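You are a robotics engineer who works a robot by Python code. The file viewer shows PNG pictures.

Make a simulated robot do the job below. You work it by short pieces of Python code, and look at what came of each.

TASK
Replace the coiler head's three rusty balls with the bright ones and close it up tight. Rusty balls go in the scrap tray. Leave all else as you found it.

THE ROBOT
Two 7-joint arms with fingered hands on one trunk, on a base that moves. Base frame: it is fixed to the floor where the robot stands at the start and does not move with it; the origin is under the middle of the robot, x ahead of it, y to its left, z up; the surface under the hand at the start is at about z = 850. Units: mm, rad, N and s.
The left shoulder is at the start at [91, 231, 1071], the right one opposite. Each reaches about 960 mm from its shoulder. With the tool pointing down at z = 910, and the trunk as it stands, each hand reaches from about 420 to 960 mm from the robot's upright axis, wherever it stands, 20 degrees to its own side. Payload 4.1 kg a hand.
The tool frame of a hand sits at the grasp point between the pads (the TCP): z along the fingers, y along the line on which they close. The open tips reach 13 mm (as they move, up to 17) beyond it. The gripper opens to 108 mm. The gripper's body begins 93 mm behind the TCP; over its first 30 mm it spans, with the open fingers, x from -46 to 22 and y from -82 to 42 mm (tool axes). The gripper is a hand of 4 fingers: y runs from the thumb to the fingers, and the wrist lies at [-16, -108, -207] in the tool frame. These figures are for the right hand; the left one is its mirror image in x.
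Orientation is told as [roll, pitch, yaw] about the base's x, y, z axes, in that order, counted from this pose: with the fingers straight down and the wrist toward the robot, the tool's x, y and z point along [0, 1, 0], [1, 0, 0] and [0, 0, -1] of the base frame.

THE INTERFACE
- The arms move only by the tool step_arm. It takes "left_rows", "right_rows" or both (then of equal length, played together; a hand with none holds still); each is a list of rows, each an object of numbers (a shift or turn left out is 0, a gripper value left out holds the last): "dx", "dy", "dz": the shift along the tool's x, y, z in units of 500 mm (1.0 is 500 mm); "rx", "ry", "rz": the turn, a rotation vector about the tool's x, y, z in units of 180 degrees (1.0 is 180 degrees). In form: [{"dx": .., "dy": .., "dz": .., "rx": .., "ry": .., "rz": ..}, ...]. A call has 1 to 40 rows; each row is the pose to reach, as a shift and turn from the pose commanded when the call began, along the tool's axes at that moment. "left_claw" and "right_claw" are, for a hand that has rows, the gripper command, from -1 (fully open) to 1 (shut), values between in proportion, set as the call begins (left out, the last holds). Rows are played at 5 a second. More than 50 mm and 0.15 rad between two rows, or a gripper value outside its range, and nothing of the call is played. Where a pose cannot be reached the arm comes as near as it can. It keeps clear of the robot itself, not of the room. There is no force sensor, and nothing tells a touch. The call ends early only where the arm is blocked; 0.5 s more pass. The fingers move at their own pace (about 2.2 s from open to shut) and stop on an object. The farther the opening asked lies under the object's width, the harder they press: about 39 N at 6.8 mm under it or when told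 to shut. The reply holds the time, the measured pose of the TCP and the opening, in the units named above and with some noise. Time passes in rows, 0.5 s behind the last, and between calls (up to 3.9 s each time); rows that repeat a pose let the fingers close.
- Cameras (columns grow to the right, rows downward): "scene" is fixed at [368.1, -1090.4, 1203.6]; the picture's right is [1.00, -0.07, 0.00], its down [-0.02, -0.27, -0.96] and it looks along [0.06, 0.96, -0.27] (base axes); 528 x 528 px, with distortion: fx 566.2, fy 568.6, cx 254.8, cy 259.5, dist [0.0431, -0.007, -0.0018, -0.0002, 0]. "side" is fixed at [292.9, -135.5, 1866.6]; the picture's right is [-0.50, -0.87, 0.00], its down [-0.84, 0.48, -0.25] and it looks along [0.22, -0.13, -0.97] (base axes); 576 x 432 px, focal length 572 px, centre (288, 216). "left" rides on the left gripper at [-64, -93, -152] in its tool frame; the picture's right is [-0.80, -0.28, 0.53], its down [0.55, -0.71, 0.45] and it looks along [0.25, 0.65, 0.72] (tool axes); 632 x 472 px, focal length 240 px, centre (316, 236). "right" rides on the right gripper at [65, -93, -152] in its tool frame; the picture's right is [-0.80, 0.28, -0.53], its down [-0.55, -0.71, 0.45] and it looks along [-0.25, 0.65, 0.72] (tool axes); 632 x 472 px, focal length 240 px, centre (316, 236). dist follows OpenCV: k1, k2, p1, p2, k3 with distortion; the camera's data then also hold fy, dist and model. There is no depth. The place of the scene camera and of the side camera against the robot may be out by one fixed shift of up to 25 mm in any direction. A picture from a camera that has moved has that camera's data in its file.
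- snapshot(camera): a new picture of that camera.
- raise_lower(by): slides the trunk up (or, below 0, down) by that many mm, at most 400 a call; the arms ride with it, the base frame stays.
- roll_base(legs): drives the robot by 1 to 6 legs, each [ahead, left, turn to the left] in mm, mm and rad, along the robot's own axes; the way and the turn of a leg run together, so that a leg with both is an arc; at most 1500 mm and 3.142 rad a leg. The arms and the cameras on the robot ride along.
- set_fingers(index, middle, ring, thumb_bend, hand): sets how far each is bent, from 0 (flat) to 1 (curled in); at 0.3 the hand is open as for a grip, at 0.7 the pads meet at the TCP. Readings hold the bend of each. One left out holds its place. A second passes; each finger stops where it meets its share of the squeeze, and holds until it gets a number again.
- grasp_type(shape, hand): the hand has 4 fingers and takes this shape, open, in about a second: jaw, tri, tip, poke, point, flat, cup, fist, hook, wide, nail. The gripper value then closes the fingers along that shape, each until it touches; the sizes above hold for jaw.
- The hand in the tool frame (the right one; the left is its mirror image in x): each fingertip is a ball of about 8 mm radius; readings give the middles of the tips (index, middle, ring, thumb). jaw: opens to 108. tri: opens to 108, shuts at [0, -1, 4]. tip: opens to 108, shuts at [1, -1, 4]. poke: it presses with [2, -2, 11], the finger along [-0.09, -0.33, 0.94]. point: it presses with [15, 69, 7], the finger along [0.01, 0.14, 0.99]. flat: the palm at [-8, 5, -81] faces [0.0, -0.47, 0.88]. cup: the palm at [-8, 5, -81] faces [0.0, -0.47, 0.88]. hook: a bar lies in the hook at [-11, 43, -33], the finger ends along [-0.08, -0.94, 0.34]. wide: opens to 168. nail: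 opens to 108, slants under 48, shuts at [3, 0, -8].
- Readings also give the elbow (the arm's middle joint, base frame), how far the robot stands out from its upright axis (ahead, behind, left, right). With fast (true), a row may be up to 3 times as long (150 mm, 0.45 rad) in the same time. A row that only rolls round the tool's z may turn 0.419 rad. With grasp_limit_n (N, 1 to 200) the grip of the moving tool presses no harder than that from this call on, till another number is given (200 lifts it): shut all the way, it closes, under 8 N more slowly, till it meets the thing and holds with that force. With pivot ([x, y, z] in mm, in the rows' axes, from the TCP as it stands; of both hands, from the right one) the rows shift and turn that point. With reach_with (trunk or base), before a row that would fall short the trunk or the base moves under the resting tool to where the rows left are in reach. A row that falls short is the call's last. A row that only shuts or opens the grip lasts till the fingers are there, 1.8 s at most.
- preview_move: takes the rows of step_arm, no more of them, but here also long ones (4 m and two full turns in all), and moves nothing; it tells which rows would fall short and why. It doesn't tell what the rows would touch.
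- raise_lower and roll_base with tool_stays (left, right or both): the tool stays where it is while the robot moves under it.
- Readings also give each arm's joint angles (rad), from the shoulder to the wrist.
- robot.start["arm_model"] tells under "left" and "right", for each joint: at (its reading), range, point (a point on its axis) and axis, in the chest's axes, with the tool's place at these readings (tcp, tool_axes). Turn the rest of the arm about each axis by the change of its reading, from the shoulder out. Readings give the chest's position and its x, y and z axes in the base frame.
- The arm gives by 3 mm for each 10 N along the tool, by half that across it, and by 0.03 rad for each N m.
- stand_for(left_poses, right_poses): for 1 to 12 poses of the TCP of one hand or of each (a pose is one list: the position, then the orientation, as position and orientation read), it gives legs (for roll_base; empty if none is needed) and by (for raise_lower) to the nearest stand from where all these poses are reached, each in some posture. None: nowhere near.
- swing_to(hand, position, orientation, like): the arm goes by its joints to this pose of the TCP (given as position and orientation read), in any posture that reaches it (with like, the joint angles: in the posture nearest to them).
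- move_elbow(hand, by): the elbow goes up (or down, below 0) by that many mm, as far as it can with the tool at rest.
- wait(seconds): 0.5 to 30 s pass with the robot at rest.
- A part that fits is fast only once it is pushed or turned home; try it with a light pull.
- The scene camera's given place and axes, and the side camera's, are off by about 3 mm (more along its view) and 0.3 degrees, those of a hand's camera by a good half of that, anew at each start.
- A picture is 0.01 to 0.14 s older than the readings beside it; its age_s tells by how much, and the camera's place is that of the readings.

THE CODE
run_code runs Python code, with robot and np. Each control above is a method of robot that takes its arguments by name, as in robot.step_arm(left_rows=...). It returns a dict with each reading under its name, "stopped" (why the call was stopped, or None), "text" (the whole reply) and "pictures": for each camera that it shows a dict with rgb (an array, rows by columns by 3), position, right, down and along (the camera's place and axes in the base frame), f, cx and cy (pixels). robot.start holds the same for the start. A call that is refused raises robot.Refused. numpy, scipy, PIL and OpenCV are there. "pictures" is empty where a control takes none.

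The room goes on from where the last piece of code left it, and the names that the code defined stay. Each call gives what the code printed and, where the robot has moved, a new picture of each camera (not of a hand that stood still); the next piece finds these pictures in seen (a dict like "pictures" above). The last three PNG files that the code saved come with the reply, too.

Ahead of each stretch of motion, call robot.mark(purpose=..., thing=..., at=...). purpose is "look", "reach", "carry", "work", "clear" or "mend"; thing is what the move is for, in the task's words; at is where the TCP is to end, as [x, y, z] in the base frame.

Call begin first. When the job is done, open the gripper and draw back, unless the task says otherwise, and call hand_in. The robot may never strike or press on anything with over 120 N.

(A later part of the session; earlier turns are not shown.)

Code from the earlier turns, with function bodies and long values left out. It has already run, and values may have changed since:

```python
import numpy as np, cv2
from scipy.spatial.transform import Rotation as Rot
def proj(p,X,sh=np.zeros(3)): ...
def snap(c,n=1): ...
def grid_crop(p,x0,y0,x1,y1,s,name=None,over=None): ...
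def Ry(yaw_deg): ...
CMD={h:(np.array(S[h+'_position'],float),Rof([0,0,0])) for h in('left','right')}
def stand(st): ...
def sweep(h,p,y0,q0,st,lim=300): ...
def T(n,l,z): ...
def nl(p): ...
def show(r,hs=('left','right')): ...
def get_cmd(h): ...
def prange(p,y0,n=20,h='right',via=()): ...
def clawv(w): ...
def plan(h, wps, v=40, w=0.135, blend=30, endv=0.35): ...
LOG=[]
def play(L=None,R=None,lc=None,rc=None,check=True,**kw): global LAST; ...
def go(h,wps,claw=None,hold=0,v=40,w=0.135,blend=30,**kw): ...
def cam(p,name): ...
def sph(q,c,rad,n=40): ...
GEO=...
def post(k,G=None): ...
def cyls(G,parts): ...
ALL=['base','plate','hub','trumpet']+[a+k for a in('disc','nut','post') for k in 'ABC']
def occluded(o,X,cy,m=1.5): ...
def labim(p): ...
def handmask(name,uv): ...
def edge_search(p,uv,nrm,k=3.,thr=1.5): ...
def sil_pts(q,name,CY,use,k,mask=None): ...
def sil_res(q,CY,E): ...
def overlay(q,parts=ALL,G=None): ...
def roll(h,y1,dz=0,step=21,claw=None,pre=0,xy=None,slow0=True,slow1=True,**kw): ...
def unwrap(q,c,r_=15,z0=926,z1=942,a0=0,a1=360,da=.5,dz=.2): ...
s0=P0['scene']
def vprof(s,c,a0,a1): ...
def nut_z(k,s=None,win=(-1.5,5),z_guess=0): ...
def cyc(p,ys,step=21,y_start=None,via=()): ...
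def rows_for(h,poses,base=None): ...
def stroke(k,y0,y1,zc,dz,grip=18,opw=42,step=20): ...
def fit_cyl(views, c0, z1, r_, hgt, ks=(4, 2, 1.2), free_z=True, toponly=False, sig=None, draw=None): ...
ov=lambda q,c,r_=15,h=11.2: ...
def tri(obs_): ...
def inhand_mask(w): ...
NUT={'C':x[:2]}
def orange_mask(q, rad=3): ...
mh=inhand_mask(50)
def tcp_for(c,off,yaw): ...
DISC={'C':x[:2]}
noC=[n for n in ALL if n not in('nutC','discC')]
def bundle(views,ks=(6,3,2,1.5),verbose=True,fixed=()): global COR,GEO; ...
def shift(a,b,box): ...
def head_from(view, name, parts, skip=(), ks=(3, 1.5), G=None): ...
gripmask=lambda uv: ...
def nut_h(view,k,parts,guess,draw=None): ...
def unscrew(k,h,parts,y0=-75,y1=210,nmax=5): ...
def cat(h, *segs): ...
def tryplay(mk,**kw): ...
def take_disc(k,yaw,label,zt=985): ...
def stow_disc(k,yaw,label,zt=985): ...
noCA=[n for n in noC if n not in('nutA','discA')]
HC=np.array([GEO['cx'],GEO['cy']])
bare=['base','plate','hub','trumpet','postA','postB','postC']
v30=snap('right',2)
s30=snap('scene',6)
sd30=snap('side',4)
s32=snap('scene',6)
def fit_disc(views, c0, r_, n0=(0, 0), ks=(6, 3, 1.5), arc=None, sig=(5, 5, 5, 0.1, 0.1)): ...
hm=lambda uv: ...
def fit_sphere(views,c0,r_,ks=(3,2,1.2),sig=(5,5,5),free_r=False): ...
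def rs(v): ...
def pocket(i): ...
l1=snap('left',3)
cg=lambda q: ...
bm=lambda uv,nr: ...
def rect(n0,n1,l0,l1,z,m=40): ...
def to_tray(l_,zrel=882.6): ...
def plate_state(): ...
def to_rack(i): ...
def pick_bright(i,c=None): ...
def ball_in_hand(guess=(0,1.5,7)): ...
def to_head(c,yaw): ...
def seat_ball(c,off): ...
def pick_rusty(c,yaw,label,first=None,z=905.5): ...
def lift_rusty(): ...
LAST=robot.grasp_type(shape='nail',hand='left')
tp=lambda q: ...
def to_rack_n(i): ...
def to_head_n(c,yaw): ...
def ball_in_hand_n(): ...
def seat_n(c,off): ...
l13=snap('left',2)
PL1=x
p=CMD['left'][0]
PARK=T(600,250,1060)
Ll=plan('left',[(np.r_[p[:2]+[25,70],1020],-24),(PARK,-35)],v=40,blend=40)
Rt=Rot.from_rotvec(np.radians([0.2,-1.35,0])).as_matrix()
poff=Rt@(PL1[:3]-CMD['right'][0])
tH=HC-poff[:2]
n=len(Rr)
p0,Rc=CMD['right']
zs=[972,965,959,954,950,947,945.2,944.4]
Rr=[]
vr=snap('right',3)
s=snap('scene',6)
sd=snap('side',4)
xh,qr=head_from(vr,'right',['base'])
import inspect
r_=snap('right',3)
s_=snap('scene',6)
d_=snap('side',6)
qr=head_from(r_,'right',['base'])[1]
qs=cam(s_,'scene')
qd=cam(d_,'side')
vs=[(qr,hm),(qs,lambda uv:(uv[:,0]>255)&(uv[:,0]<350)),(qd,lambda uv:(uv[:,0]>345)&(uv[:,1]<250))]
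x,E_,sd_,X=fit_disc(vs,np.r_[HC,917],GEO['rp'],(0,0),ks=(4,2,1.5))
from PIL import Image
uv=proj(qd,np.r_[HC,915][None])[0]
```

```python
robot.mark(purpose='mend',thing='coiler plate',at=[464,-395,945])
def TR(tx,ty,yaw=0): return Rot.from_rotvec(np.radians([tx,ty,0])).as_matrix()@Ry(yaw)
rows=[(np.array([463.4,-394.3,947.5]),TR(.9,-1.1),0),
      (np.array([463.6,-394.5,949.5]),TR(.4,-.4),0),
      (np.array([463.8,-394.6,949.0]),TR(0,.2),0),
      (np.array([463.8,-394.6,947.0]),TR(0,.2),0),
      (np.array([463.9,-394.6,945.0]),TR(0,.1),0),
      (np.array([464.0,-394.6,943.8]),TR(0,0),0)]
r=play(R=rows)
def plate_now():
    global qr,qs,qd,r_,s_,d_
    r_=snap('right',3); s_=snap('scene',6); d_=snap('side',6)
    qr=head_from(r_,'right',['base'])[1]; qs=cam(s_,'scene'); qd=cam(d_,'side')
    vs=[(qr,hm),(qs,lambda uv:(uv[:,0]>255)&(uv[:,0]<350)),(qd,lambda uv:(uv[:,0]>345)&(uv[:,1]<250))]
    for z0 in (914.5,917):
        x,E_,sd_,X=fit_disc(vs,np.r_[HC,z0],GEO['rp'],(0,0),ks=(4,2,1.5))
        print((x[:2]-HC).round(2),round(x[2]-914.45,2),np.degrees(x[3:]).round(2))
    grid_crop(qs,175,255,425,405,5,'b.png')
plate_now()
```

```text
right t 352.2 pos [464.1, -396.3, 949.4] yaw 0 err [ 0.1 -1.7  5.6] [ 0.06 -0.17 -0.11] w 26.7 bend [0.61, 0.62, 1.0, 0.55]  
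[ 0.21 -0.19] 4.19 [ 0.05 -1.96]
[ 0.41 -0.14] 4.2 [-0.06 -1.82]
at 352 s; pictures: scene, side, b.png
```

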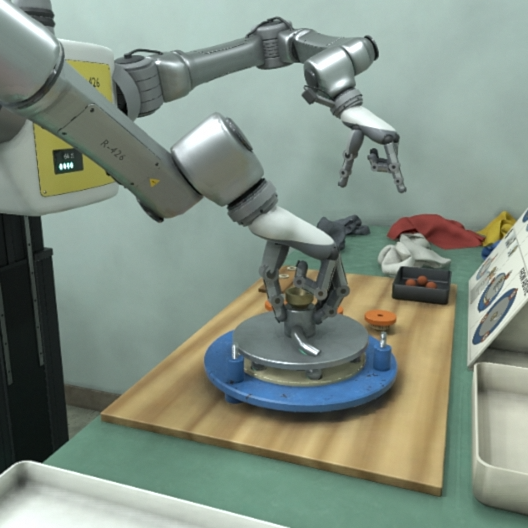

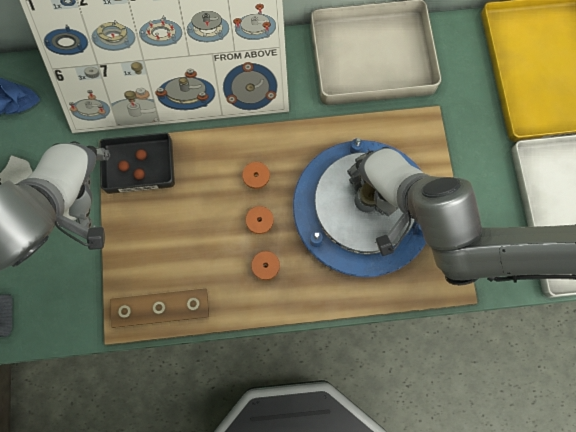

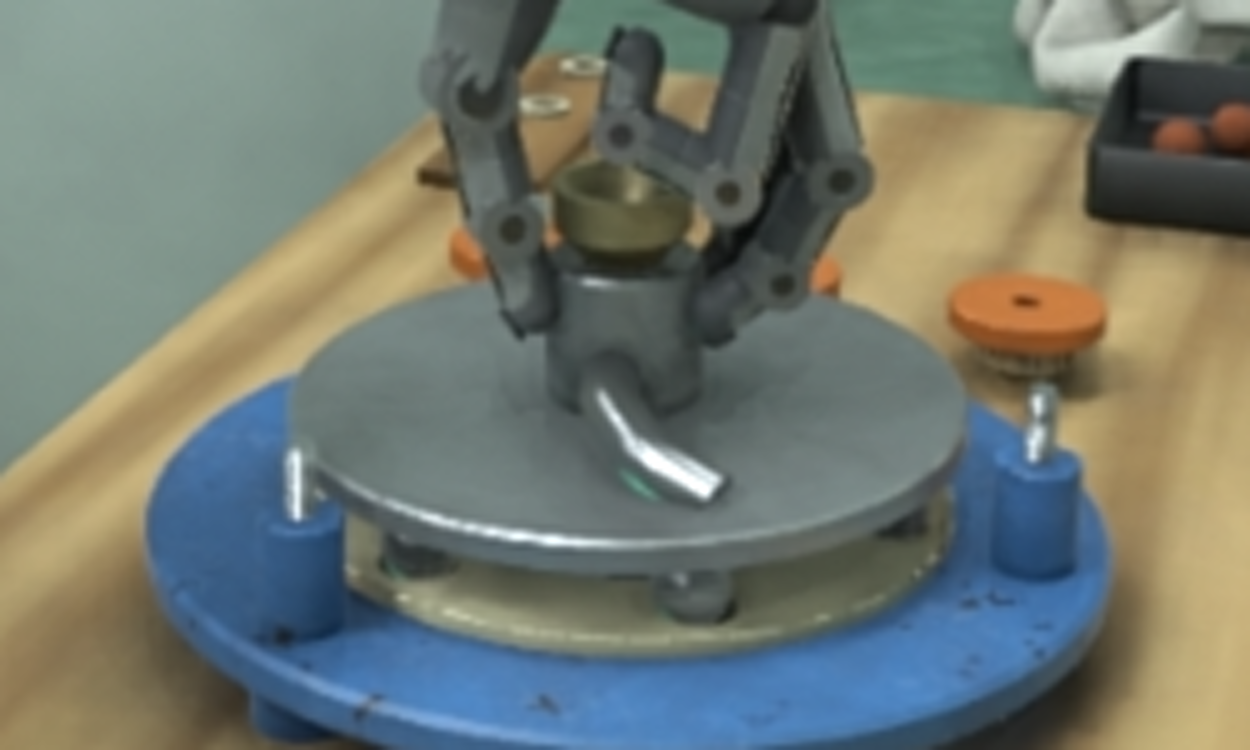

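```python
names=[k for k,v in list(globals().items()) if isinstance(v,dict) and 'rgb' in v]
print([(k,globals()[k]['rgb'].shape[1],np.round(globals()[k]['position']).astype(int).tolist()) for k in names])
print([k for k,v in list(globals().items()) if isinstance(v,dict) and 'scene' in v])
q0=cam(s0,'scene')
a=Image.fromarray(q0['rgb'][300:400,215:385]).resize((170*8,800),Image.BICUBIC)
b=Image.fromarray(qs['rgb'][300:400,215:385]).resize((170*8,800),Image.BICUBIC)
a.save('a.png'); b.save('b.png')
for e in LOG[-14:]: print(e[0],e[1].round(1),e[2],e[3]['t'],e[3][e[0]+'_position'],e[3][e[0]+'_orientation'])
```

```text
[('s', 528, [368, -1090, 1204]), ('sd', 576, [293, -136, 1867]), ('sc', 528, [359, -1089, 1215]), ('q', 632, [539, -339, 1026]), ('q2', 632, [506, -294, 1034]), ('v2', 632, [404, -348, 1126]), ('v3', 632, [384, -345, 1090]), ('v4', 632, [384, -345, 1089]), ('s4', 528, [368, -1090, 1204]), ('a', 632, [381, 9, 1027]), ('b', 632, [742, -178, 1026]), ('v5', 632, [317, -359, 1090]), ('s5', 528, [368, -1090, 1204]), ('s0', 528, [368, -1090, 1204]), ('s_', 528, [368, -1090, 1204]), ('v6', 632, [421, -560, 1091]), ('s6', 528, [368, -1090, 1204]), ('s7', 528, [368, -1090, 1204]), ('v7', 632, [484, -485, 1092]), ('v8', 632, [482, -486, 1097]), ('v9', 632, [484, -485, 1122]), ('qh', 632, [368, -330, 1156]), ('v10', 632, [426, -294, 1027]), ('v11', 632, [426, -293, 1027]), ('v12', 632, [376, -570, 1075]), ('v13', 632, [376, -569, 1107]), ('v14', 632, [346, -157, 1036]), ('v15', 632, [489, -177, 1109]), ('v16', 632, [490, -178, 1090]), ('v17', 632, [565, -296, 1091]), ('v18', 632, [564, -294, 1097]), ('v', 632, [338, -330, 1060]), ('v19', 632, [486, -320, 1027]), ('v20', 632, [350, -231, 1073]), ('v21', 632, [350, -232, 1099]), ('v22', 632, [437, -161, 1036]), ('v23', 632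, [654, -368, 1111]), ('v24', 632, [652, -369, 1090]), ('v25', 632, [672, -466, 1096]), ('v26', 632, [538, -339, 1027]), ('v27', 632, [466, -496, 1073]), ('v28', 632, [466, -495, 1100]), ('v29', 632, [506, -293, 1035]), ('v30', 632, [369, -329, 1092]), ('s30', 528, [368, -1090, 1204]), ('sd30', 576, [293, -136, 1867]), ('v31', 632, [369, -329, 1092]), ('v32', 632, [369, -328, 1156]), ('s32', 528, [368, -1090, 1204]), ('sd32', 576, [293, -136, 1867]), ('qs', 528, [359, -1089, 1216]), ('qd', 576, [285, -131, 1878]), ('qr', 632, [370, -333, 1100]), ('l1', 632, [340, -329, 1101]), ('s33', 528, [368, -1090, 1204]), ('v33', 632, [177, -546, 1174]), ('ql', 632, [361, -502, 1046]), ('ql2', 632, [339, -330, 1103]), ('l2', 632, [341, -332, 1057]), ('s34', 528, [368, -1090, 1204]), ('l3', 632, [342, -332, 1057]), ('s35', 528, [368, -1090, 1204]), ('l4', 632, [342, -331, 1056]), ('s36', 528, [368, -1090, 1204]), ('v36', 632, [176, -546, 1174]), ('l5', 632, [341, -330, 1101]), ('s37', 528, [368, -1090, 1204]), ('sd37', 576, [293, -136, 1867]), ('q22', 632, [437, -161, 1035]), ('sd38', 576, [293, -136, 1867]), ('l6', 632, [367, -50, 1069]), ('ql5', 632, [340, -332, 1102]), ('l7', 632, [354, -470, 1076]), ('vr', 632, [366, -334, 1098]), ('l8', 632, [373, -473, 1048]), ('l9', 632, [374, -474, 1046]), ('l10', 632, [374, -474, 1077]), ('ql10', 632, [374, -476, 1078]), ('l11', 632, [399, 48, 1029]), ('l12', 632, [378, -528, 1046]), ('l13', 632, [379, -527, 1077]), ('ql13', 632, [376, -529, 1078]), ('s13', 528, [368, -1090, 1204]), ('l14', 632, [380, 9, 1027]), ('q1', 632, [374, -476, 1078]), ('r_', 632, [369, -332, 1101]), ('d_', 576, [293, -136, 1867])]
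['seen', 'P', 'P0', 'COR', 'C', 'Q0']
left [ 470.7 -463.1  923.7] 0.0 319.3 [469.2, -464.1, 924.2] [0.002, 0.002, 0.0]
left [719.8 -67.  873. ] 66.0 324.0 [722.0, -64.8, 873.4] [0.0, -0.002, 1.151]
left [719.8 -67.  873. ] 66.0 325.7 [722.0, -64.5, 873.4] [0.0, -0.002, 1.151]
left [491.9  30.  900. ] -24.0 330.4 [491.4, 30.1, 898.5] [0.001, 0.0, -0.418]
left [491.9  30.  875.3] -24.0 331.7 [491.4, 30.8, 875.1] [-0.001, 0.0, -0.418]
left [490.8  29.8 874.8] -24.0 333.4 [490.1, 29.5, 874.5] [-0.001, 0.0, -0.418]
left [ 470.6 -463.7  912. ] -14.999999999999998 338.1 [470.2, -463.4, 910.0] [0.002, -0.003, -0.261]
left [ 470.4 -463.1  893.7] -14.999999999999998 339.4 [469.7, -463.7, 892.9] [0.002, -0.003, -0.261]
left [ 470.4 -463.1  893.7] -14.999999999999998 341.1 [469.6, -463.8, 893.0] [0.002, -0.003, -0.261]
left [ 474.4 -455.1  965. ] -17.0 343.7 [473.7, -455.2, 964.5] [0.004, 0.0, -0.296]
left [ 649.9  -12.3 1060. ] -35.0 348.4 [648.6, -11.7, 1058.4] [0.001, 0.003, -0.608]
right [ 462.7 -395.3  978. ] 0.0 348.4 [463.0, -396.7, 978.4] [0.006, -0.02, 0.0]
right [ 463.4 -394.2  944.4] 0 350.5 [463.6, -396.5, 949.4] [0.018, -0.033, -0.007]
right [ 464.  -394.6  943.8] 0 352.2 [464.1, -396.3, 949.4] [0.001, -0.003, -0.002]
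at 352 s; pictures: a.png, b.png
```

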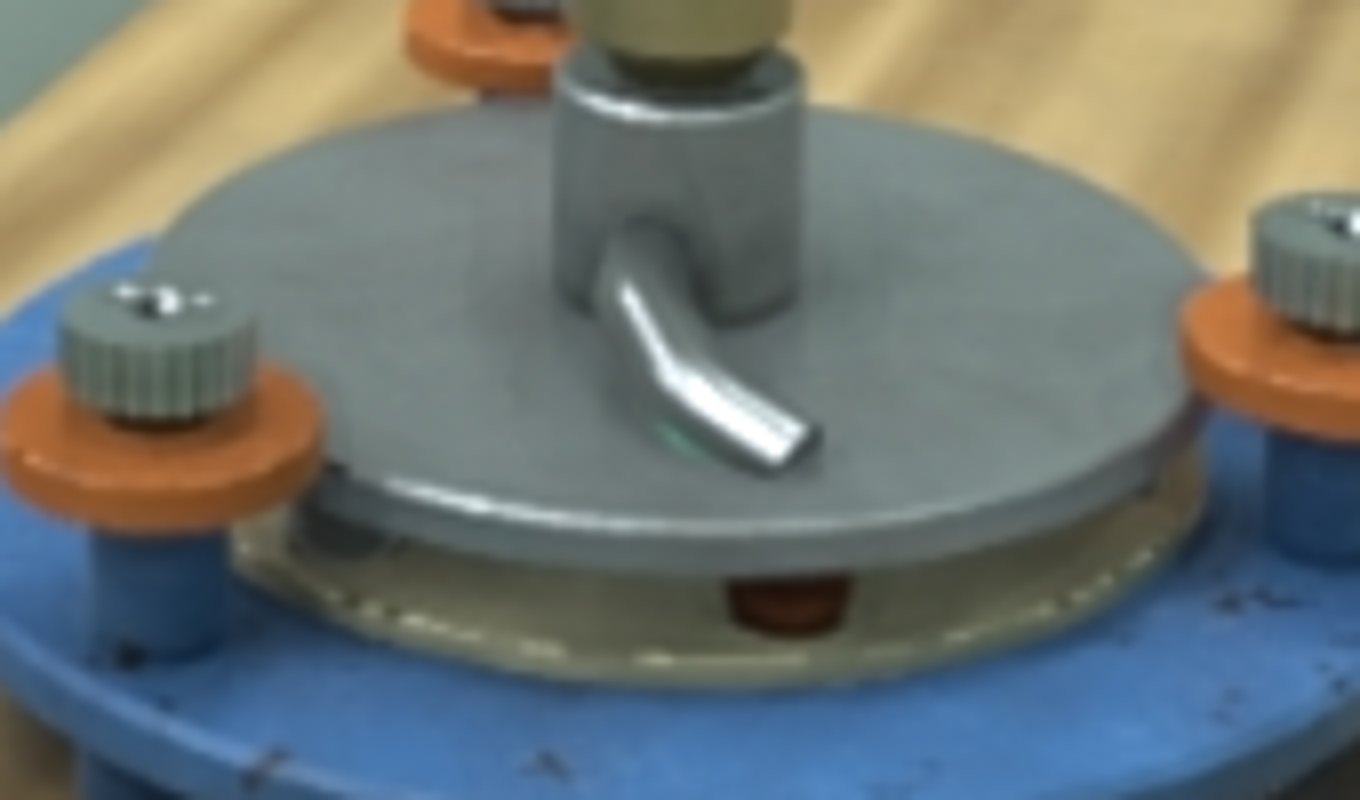

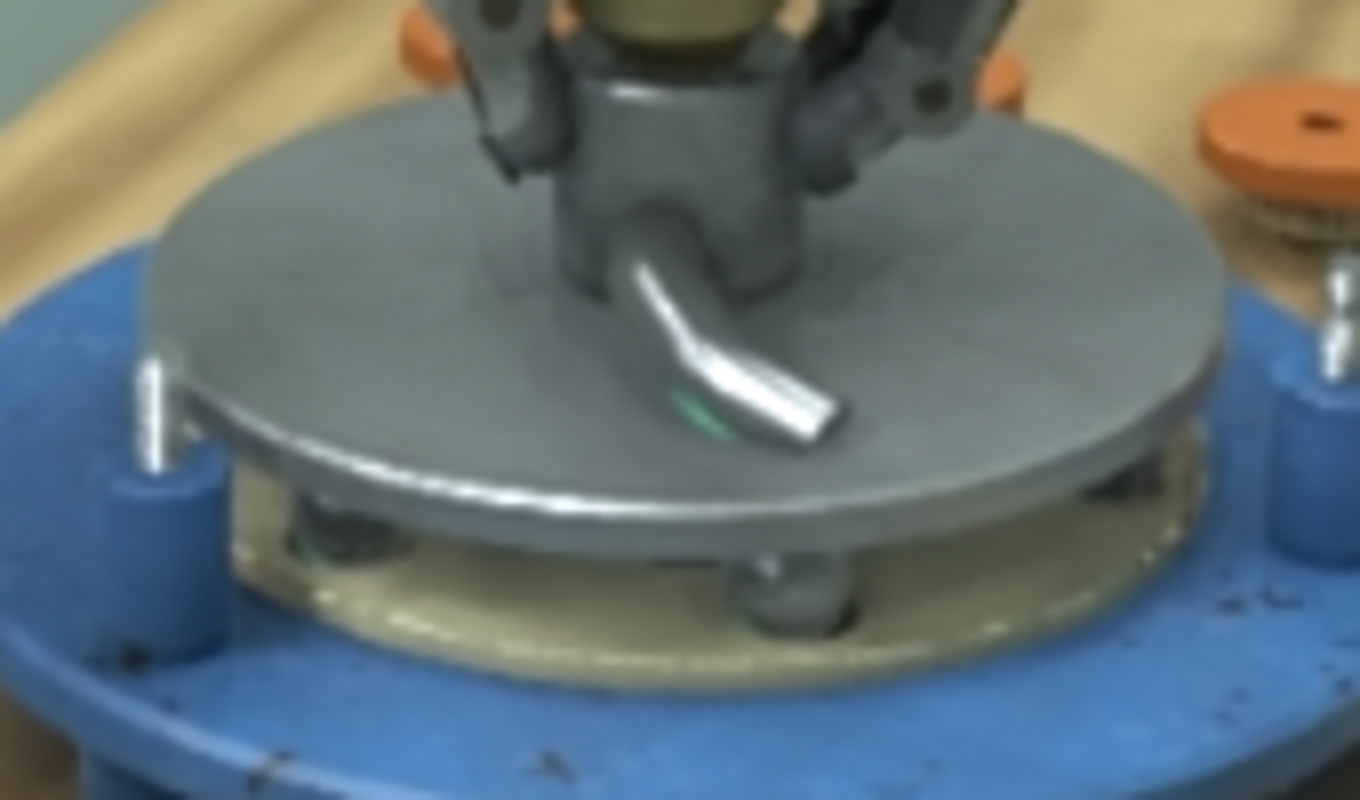

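```python
Image.fromarray(s32['rgb'][250:410,200:400]).resize((200*6,160*6),Image.BICUBIC).save('a.png')
Image.fromarray(l13['rgb']).resize((1264,944),Image.LANCZOS).save('b.png')
Image.fromarray(l1['rgb']).resize((1264,944),Image.LANCZOS).save('c.png')
```

```text
at 352 s; pictures: a.png, b.png, c.png
```

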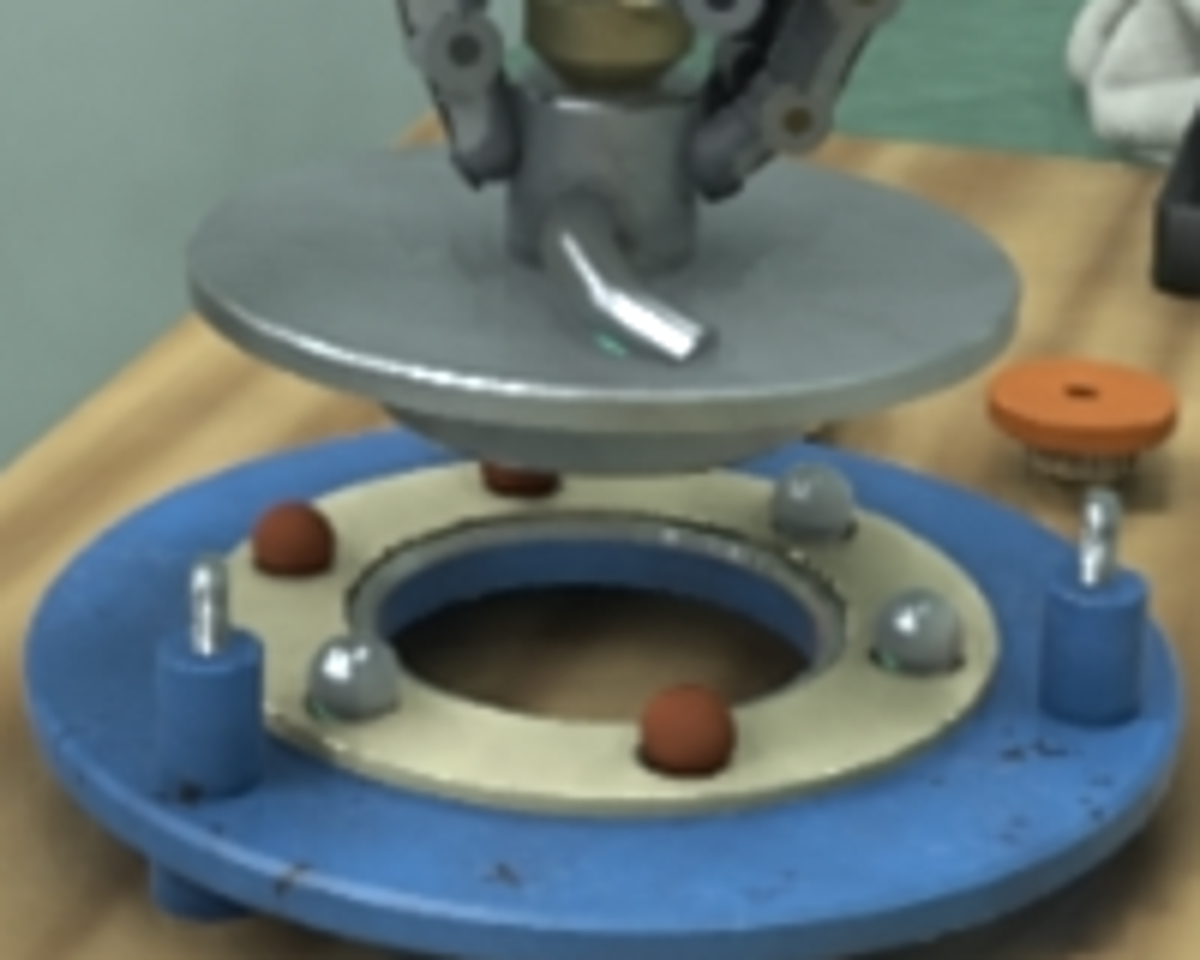

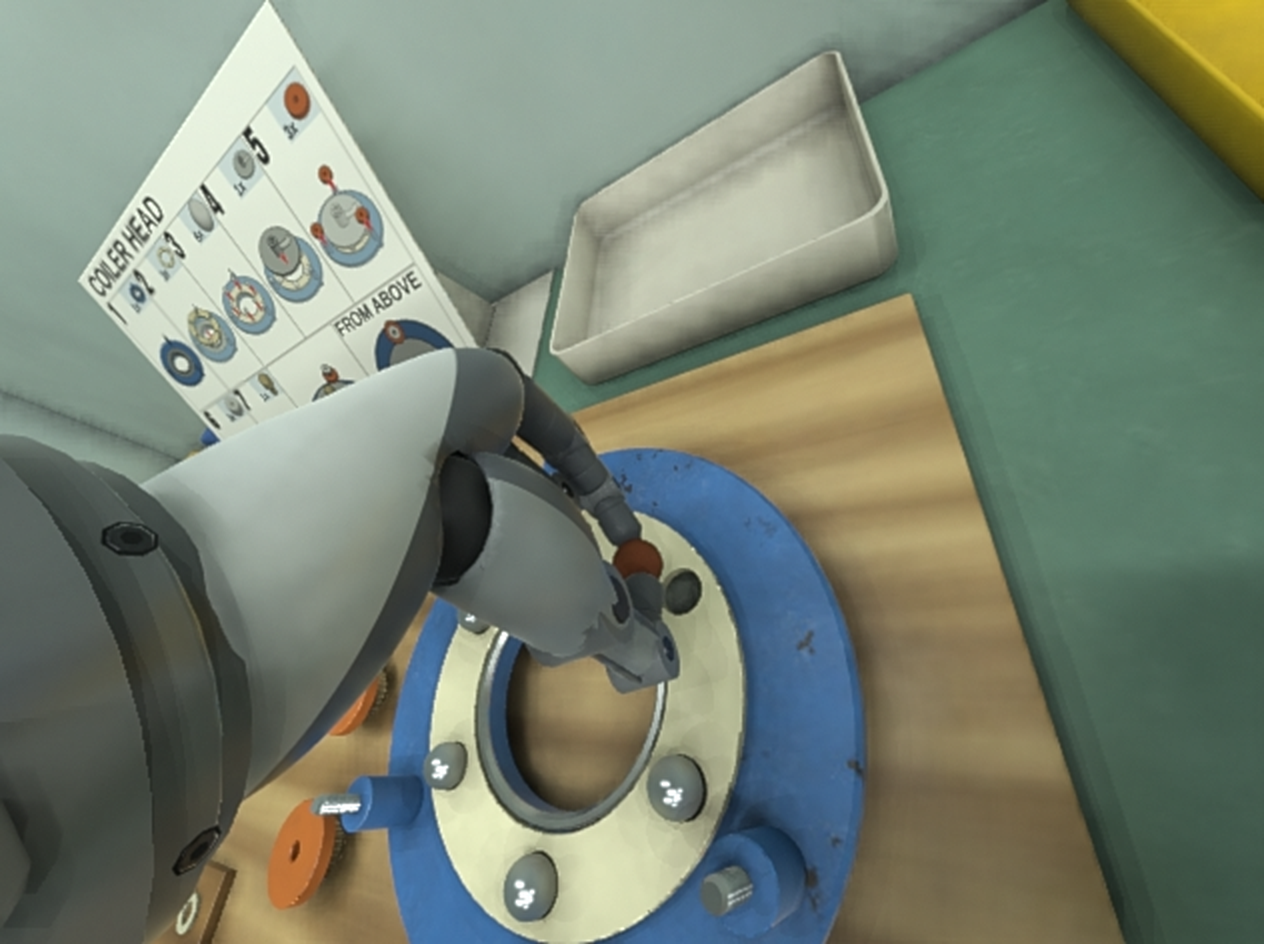

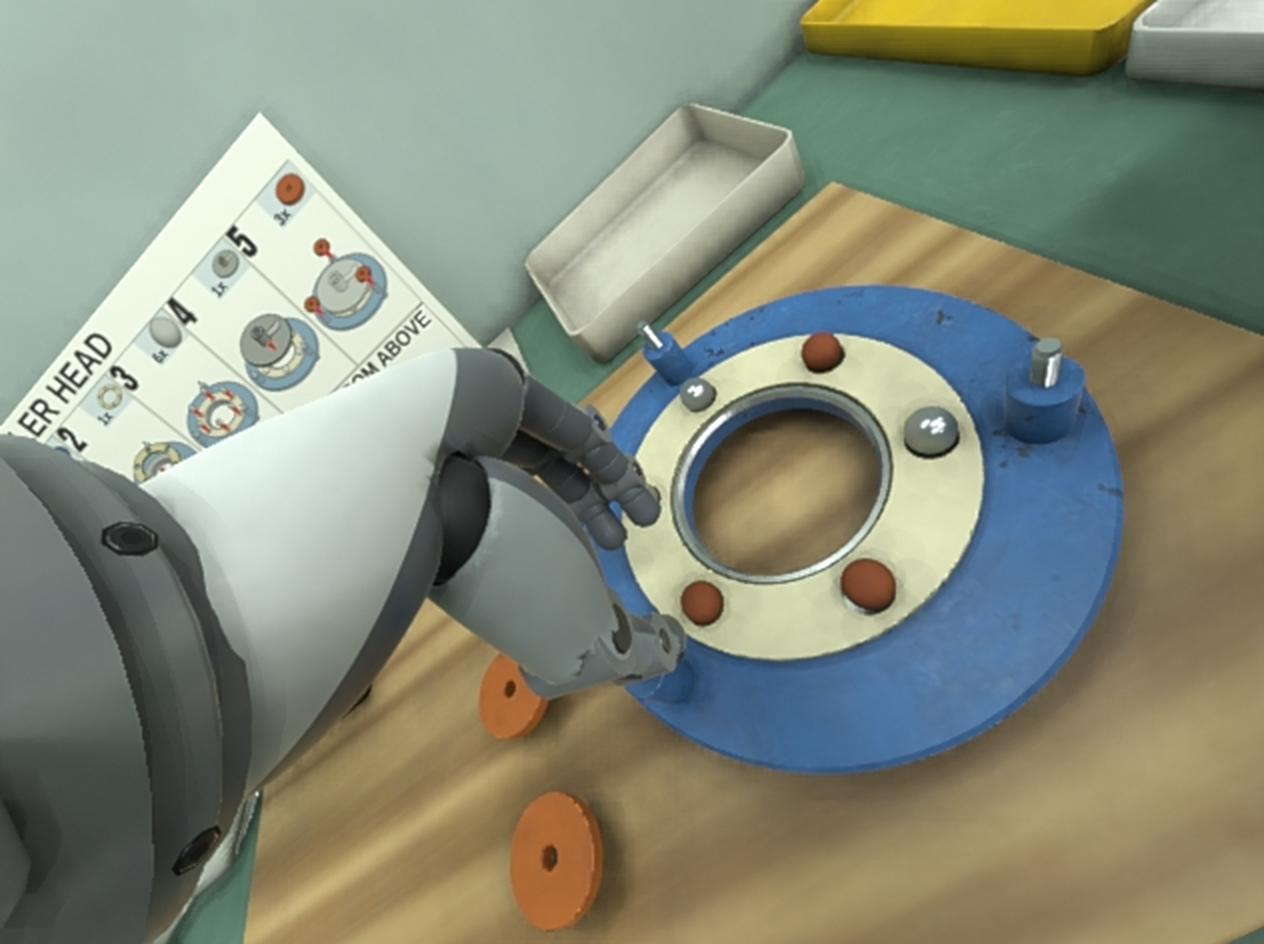

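```python
A=s30['rgb'][285:385,220:380].astype(float); B=s_['rgb'][285:385,220:380].astype(float)
import cv2
up=lambda a:cv2.resize(a,None,fx=8,fy=8,interpolation=cv2.INTER_CUBIC)
Image.fromarray(np.clip(up(A),0,255).astype(np.uint8)).save('a.png')
g=lambda a:up(a).mean(2)
Image.fromarray(np.clip(np.dstack([g(A),g(B),g(B)])*1.6-30,0,255).astype(np.uint8)).save('b.png')
q30=cam(s30,'scene')
for nm,q in(('seated',q30),('now',qs)):
    x,E_,sd_,X=fit_disc([(q,lambda uv:(uv[:,0]>272)&(uv[:,0]<332))],np.r_[HC,914.5+(4 if nm=='now' else 0)],GEO['rp'],(0,-.03*(nm=='now')),ks=(3,2,1.5),sig=(5,.5,5,.02,.1))
    print(nm,(x[:2]-HC).round(2),round(x[2]-914.45,2),np.degrees(x[3:]).round(2),sd_.round(3))
for nm,v_,sd__ in(('seated',v30,sd30),('now',r_,d_)):
    q=head_from(v_,'right',['base'])[1]
    x,E_,sd_,X=fit_disc([(q,hm)],np.r_[HC,914.5+(4 if nm=='now' else 0)],GEO['rp'],(0,-.03*(nm=='now')),ks=(3,2,1.5))
    print(nm,(x[:2]-HC).round(2),round(x[2]-914.45,2),np.degrees(x[3:]).round(2),sd_.round(3))
for e in LOG:
    if e[0]=='right' and 235<e[3]['t']<350: print(e[0],e[1].round(1),e[2],e[3]['t'],e[3][e[0]+'_position'],e[3][e[0]+'_orientation'],e[3]['right_fingertips'])
```

```text
seated [ 0.61 -0.12] 0.12 [-0.61  0.28] [0.297 0.492 0.382 0.007 0.003]
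now [ 0.65 -0.11] 3.86 [ 0.32 -1.75] [0.298 0.494 0.339 0.006 0.003]
seated [-0.9  -1.06] 0.38 [ 0.49 -0.3 ] [0.091 0.103 0.129 0.004 0.004]
now [-0.8  -0.42] 4.29 [ 0.77 -2.7 ] [0.084 0.102 0.136 0.004 0.005]
right [ 461.5 -392.4  941. ] 0.0 235.9 [462.5, -393.4, 941.8] [-0.001, 0.0, 0.001] [[8.9, 39.8, 4.2], [-8.5, 40.2, 4.4], [-27.0, -8.3, -59.4], [-5.0, -39.5, 3.1]]
right [ 461.5 -392.4  941. ] 0.0 237.8 [462.1, -393.8, 942.1] [0.001, 0.0, -0.001] [[11.6, 23.7, 4.0], [-10.4, 22.8, 3.1], [-27.0, -7.7, -64.9], [-1.9, -23.8, 1.9]]
right [ 461.5 -392.4 1005. ] 0.0 241.2 [460.5, -393.1, 1005.1] [0.001, 0.0, 0.001] [[8.7, 24.0, 4.0], [-10.1, 22.3, 4.1], [-26.5, -5.3, -71.1], [-1.7, -25.3, 3.2]]
right [ 267.8 -609.  1020. ] 0.0 246.6 [267.7, -609.0, 1022.3] [0.004, 0.0, 0.001] [[9.0, 24.4, 4.5], [-10.1, 22.3, 4.1], [-26.5, -5.3, -71.1], [-1.7, -25.3, 3.2]]
right [ 462.7 -395.3  978. ] 0.0 348.4 [463.0, -396.7, 978.4] [0.006, -0.02, 0.0] [[10.0, 22.8, 4.2], [-8.9, 21.1, 3.9], [-26.5, -5.3, -71.1], [-1.8, -25.9, 1.8]]
at 352 s; pictures: a.png, b.png
```

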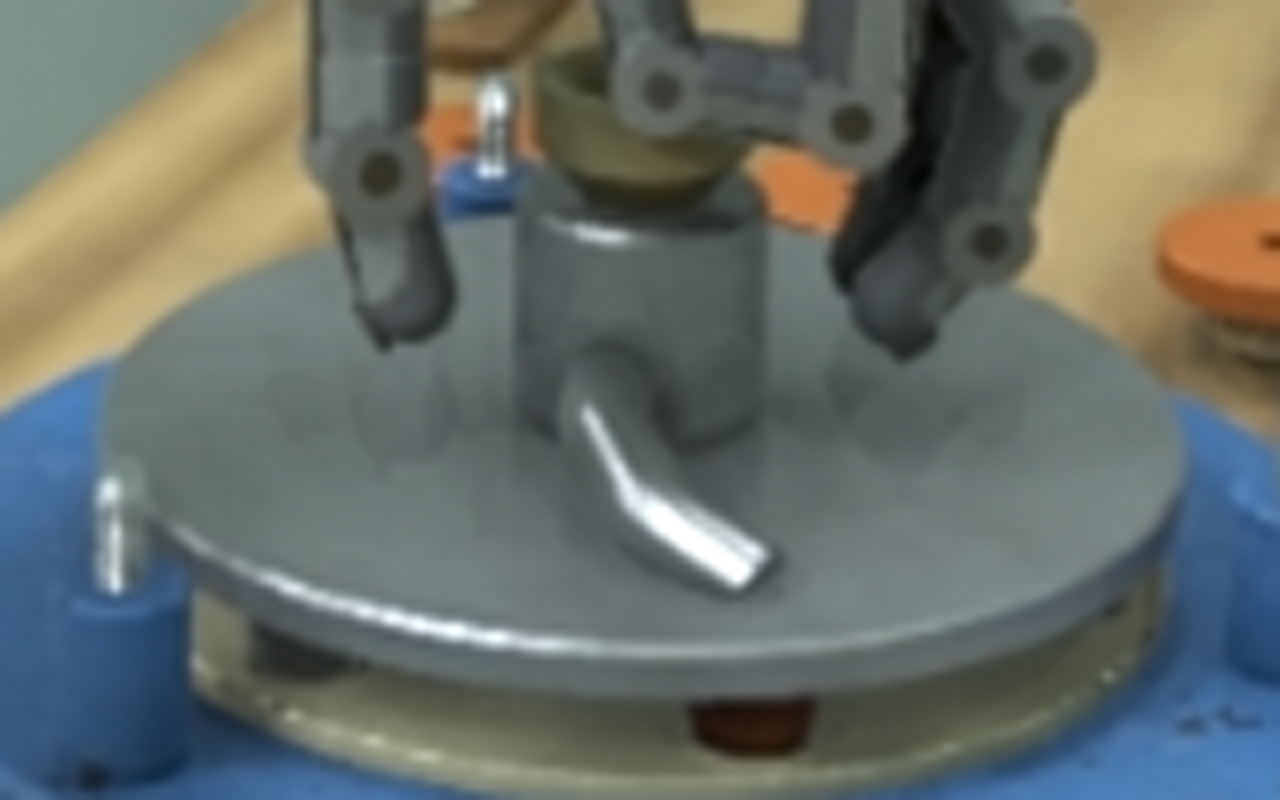

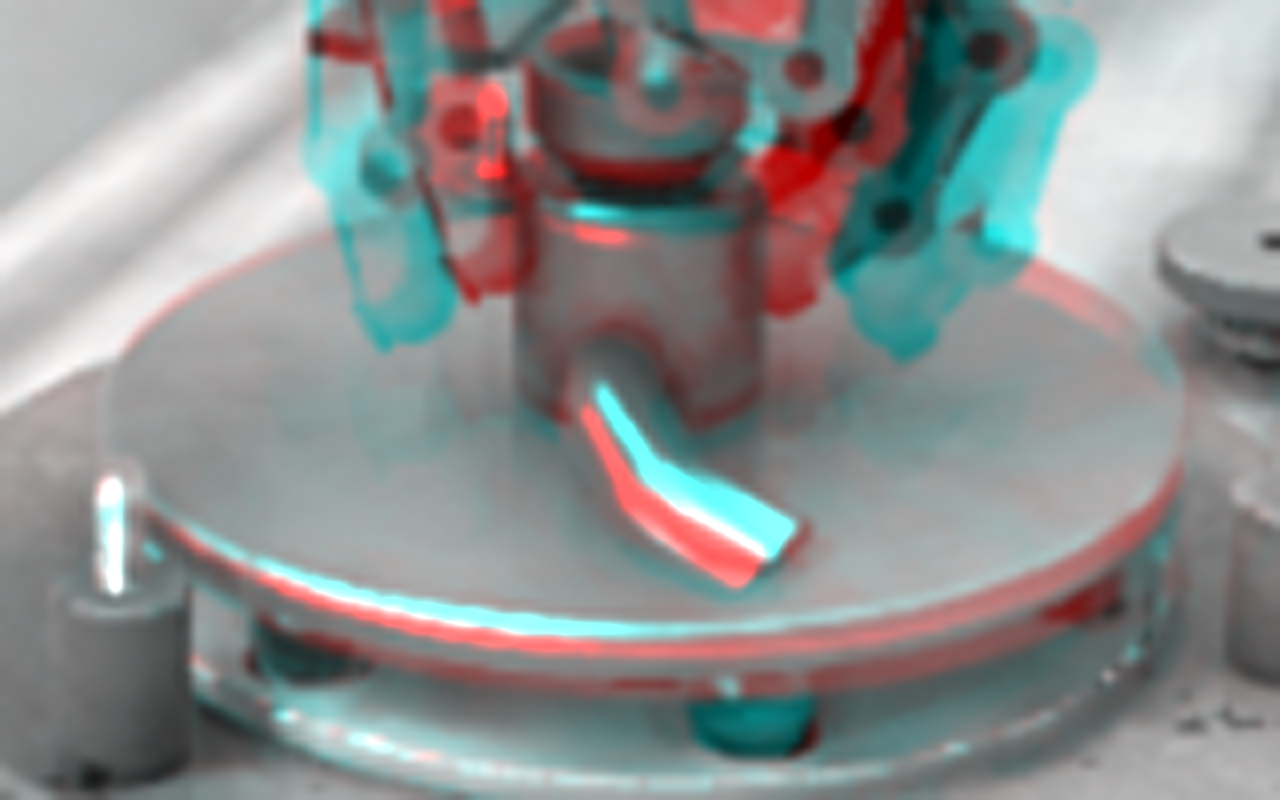

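```python
robot.mark(purpose='mend',thing='coiler plate',at=[464.3,-395.3,955])
rows=[(np.array([464.1,-394.8,948.5]),TR(0,.3),0),
      (np.array([464.3,-395.0,952.5]),TR(0,.3),0),
      (np.array([464.3,-395.3,955.0]),TR(0,0),0)]
r=play(R=rows)
def plate_now():
    global qr,qs,qd,r_,s_,d_
    r_=snap('right',3); s_=snap('scene',6); d_=snap('side',6)
    qr=head_from(r_,'right',['base'])[1]; qs=cam(s_,'scene'); qd=cam(d_,'side')
    vs=[(qr,hm),(qs,lambda uv:(uv[:,0]>255)&(uv[:,0]<350)),(qd,lambda uv:(uv[:,0]>345)&(uv[:,1]<250))]
    z0=LAST['right_position'][2]-31
    x,E_,sd_,X=fit_disc(vs,np.r_[HC,z0],GEO['rp'],(0,0),ks=(4,2,1.5)); x0=x
    print('all',(x[:2]-HC).round(2),round(x[2]-914.45,2),np.degrees(x[3:]).round(2))
    x,E_,sd_,X=fit_disc([(qs,lambda uv:(uv[:,0]>272)&(uv[:,0]<332))],x0[:3],GEO['rp'],x0[3:],ks=(3,2,1.5),sig=(5,.5,5,.02,.1))
    print('scene rel',(x[:2]-HC-[.61,-.12]).round(2),round(x[2]-914.57,2),(np.degrees(x[3:])-[-.61,.28]).round(2))
    x,E_,sd_,X=fit_disc([(qr,hm)],x0[:3],GEO['rp'],x0[3:],ks=(3,2,1.5))
    print('hand rel',(x[:2]-HC-[-.9,-1.06]).round(2),round(x[2]-914.83,2),(np.degrees(x[3:])-[.49,-.3]).round(2))
    A=s30['rgb'][285:385,220:380].astype(float); B=s_['rgb'][285:385,220:380].astype(float)
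    g=lambda a:cv2.resize(a,None,fx=8,fy=8,interpolation=cv2.INTER_CUBIC).mean(2)
    Image.fromarray(np.clip(np.dstack([g(A),g(B),g(B)])*1.6-30,0,255).astype(np.uint8)).save('b.png')
plate_now(); print(LAST['right_fingertips'])
```

```text
right t 353.3 pos [462.9, -396.4, 956.7] yaw 0 err [-1.4 -1.1  1.7] [0.11 0.29 0.06] w 26.3 bend [0.6, 0.61, 1.0, 0.55]  
all [-0.66  0.44] 8.83 [-0.46  0.15]
scene rel [-0.2  0.4] 8.48 [0.17 0.53]
hand rel [0.17 1.39] 8.66 [-0.4   0.84]
[[10.8, 22.7, 4.0], [-8.1, 20.3, 4.1], [-26.5, -5.3, -71.1], [-1.5, -26.9, 2.5]]
at 353 s; pictures: scene, right, side, b.png
```

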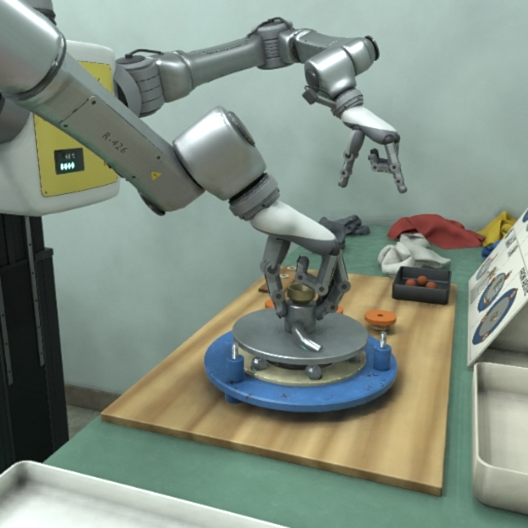

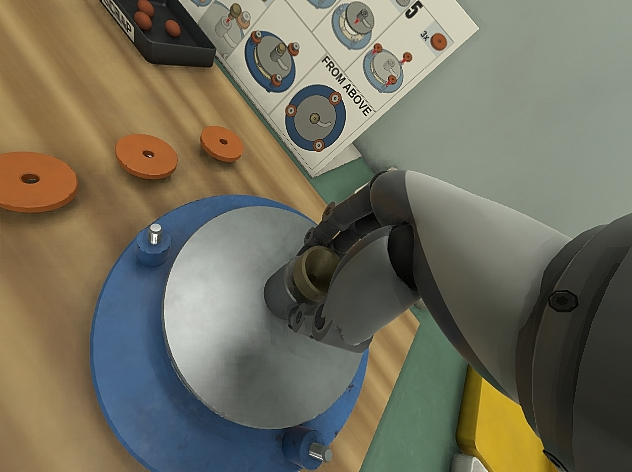

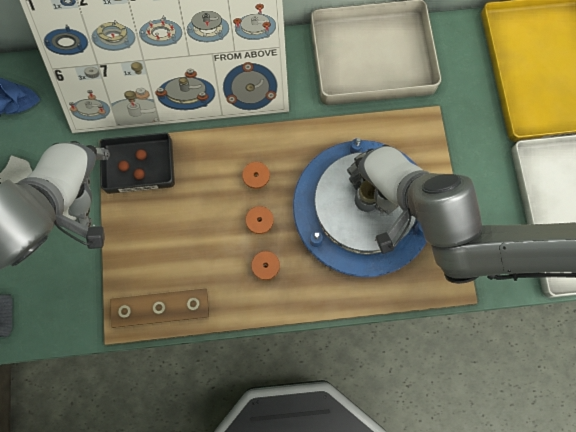

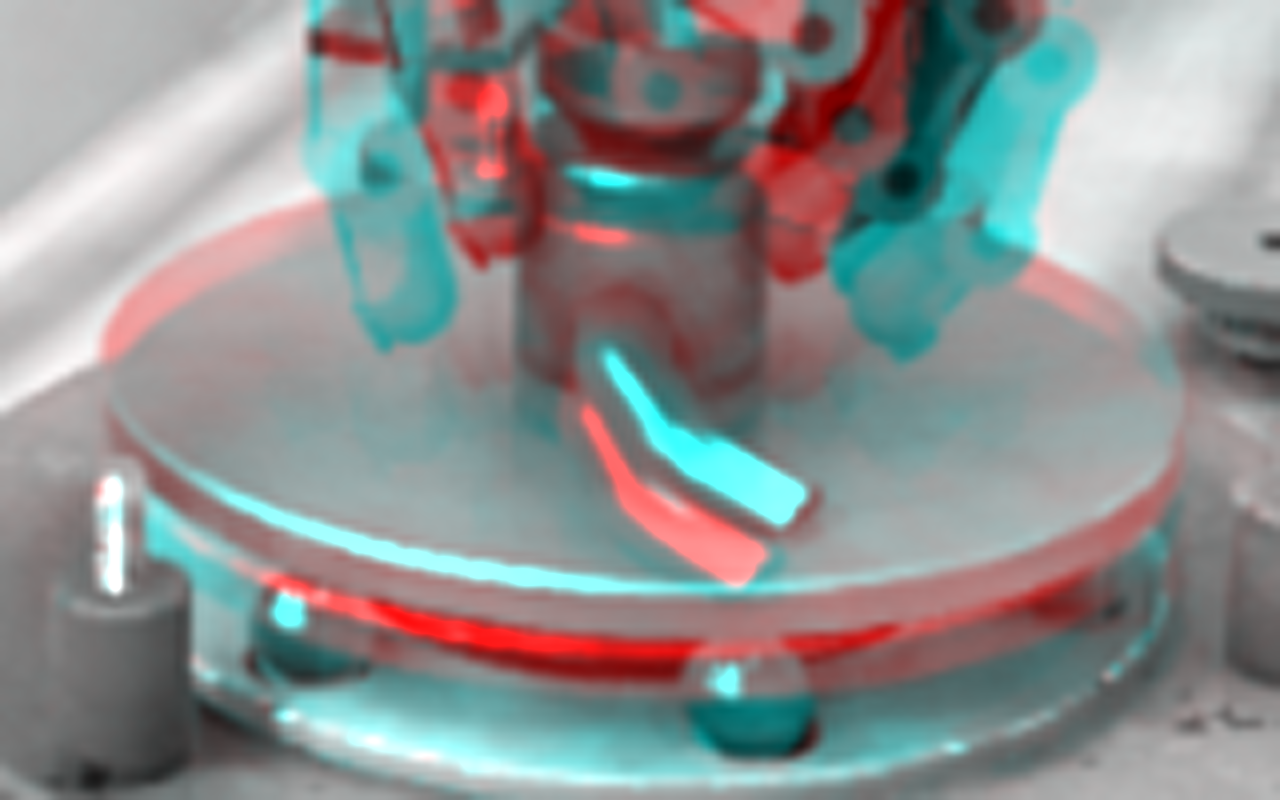

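```python
robot.mark(purpose='mend',thing='coiler plate',at=[464.2,-395.8,944])
rows=[(np.array([464.2,-395.7,z]),TR(0,0),0) for z in (953.5,951.5,949.5,947.5,945.5,943.8)]
r=play(R=rows)
plate_now(); print(LAST['right_fingertips'])
```

```text
right t 355.0 pos [464.5, -397.0, 947.3] yaw 0 err [ 0.3 -1.3  3.5] [0.06 0.   0.  ] w 26.3 bend [0.6, 0.61, 1.0, 0.55]  
all [1.12 0.29] 0.37 [-0.34 -0.  ]
scene rel [1.03 0.3 ] 0.07 [ 0.57 -0.08]
hand rel [1.08 1.09] 0.09 [ 0.07 -0.07]
[[10.8, 22.7, 4.0], [-8.1, 20.3, 4.1], [-26.5, -5.3, -71.1], [-1.5, -26.9, 2.5]]
at 355 s; pictures: scene, right, side, b.png
```

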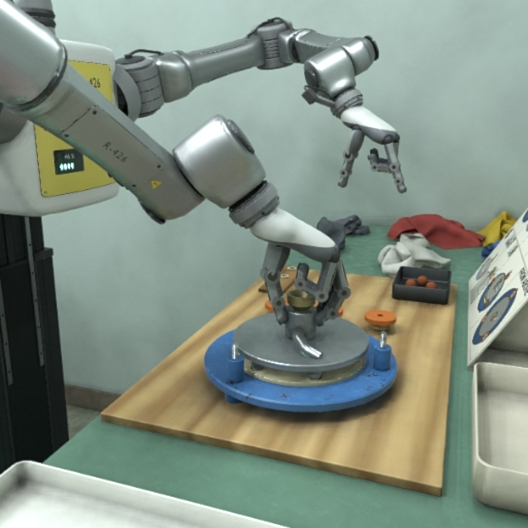

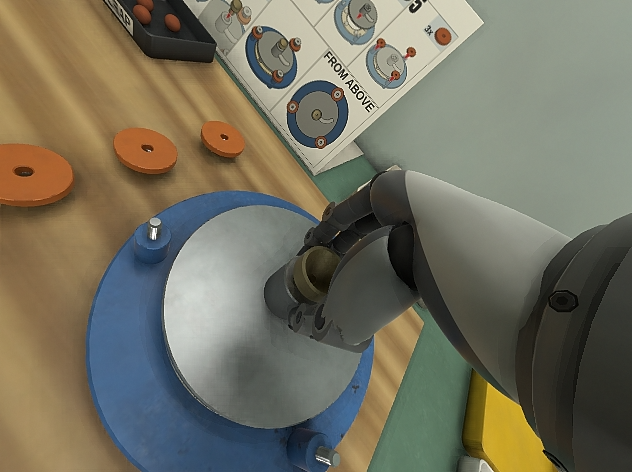

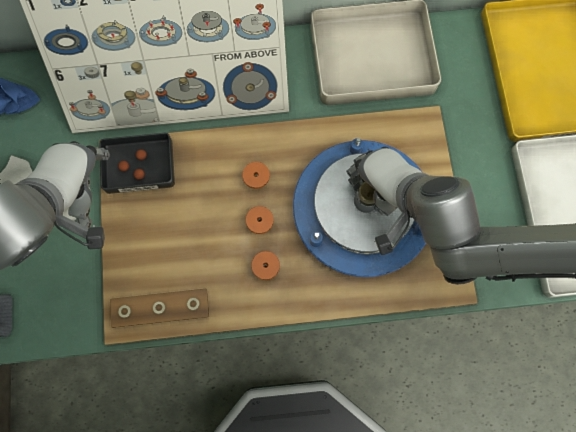

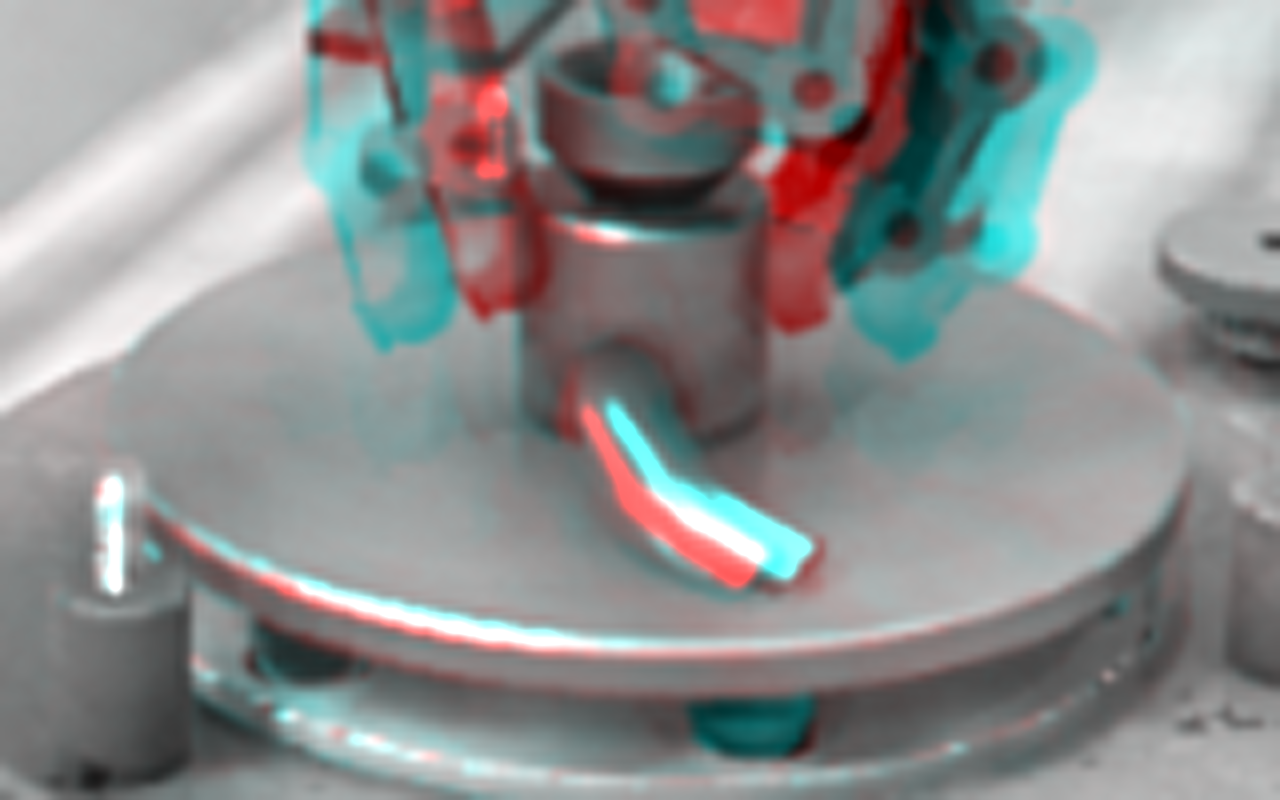

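```python
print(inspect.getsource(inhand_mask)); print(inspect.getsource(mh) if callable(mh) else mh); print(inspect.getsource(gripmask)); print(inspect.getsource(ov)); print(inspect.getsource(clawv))
for k in 'ABC':
    y,E_,sd=fit_cyl([(qr,None),(qd,None)],DISC[k],885.3,GEO['rd'],7,ks=(3,1.5),sig=(5,5,.3))
    print(k,np.round(DISC[k],1),y.round(1),sd.round(2),np.round(NUT[k],1))
print(noC,noCA,bare,ALL)
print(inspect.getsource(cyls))
```

```text
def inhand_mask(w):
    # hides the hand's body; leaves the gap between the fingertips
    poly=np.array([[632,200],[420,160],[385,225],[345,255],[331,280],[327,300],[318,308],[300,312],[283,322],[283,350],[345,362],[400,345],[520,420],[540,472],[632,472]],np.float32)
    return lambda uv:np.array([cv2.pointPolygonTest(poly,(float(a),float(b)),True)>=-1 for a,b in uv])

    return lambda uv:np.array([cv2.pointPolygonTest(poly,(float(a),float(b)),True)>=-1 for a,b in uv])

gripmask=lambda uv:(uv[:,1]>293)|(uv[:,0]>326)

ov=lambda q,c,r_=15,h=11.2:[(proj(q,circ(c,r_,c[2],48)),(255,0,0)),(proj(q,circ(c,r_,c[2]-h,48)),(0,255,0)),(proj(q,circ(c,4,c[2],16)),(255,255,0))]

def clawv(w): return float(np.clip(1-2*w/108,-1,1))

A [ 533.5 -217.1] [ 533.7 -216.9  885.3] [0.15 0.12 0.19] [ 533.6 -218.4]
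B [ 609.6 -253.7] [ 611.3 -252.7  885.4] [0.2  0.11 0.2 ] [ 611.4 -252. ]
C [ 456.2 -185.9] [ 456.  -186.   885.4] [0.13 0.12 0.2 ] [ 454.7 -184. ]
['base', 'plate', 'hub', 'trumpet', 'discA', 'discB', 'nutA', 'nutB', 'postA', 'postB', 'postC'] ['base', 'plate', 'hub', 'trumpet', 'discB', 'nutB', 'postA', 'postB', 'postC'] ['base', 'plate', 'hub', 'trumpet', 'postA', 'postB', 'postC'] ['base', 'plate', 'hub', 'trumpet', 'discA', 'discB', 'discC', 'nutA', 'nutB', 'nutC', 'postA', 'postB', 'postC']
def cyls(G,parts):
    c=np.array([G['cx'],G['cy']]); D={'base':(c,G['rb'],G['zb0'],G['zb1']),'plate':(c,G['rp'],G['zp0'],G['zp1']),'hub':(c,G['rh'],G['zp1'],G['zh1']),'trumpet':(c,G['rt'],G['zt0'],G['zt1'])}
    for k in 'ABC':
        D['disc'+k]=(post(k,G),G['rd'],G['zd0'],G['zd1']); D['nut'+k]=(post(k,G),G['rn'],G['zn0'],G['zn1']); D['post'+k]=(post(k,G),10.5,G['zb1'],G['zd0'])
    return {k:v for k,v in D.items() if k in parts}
at 355 s; pictures: none, as the robot has not moved
```

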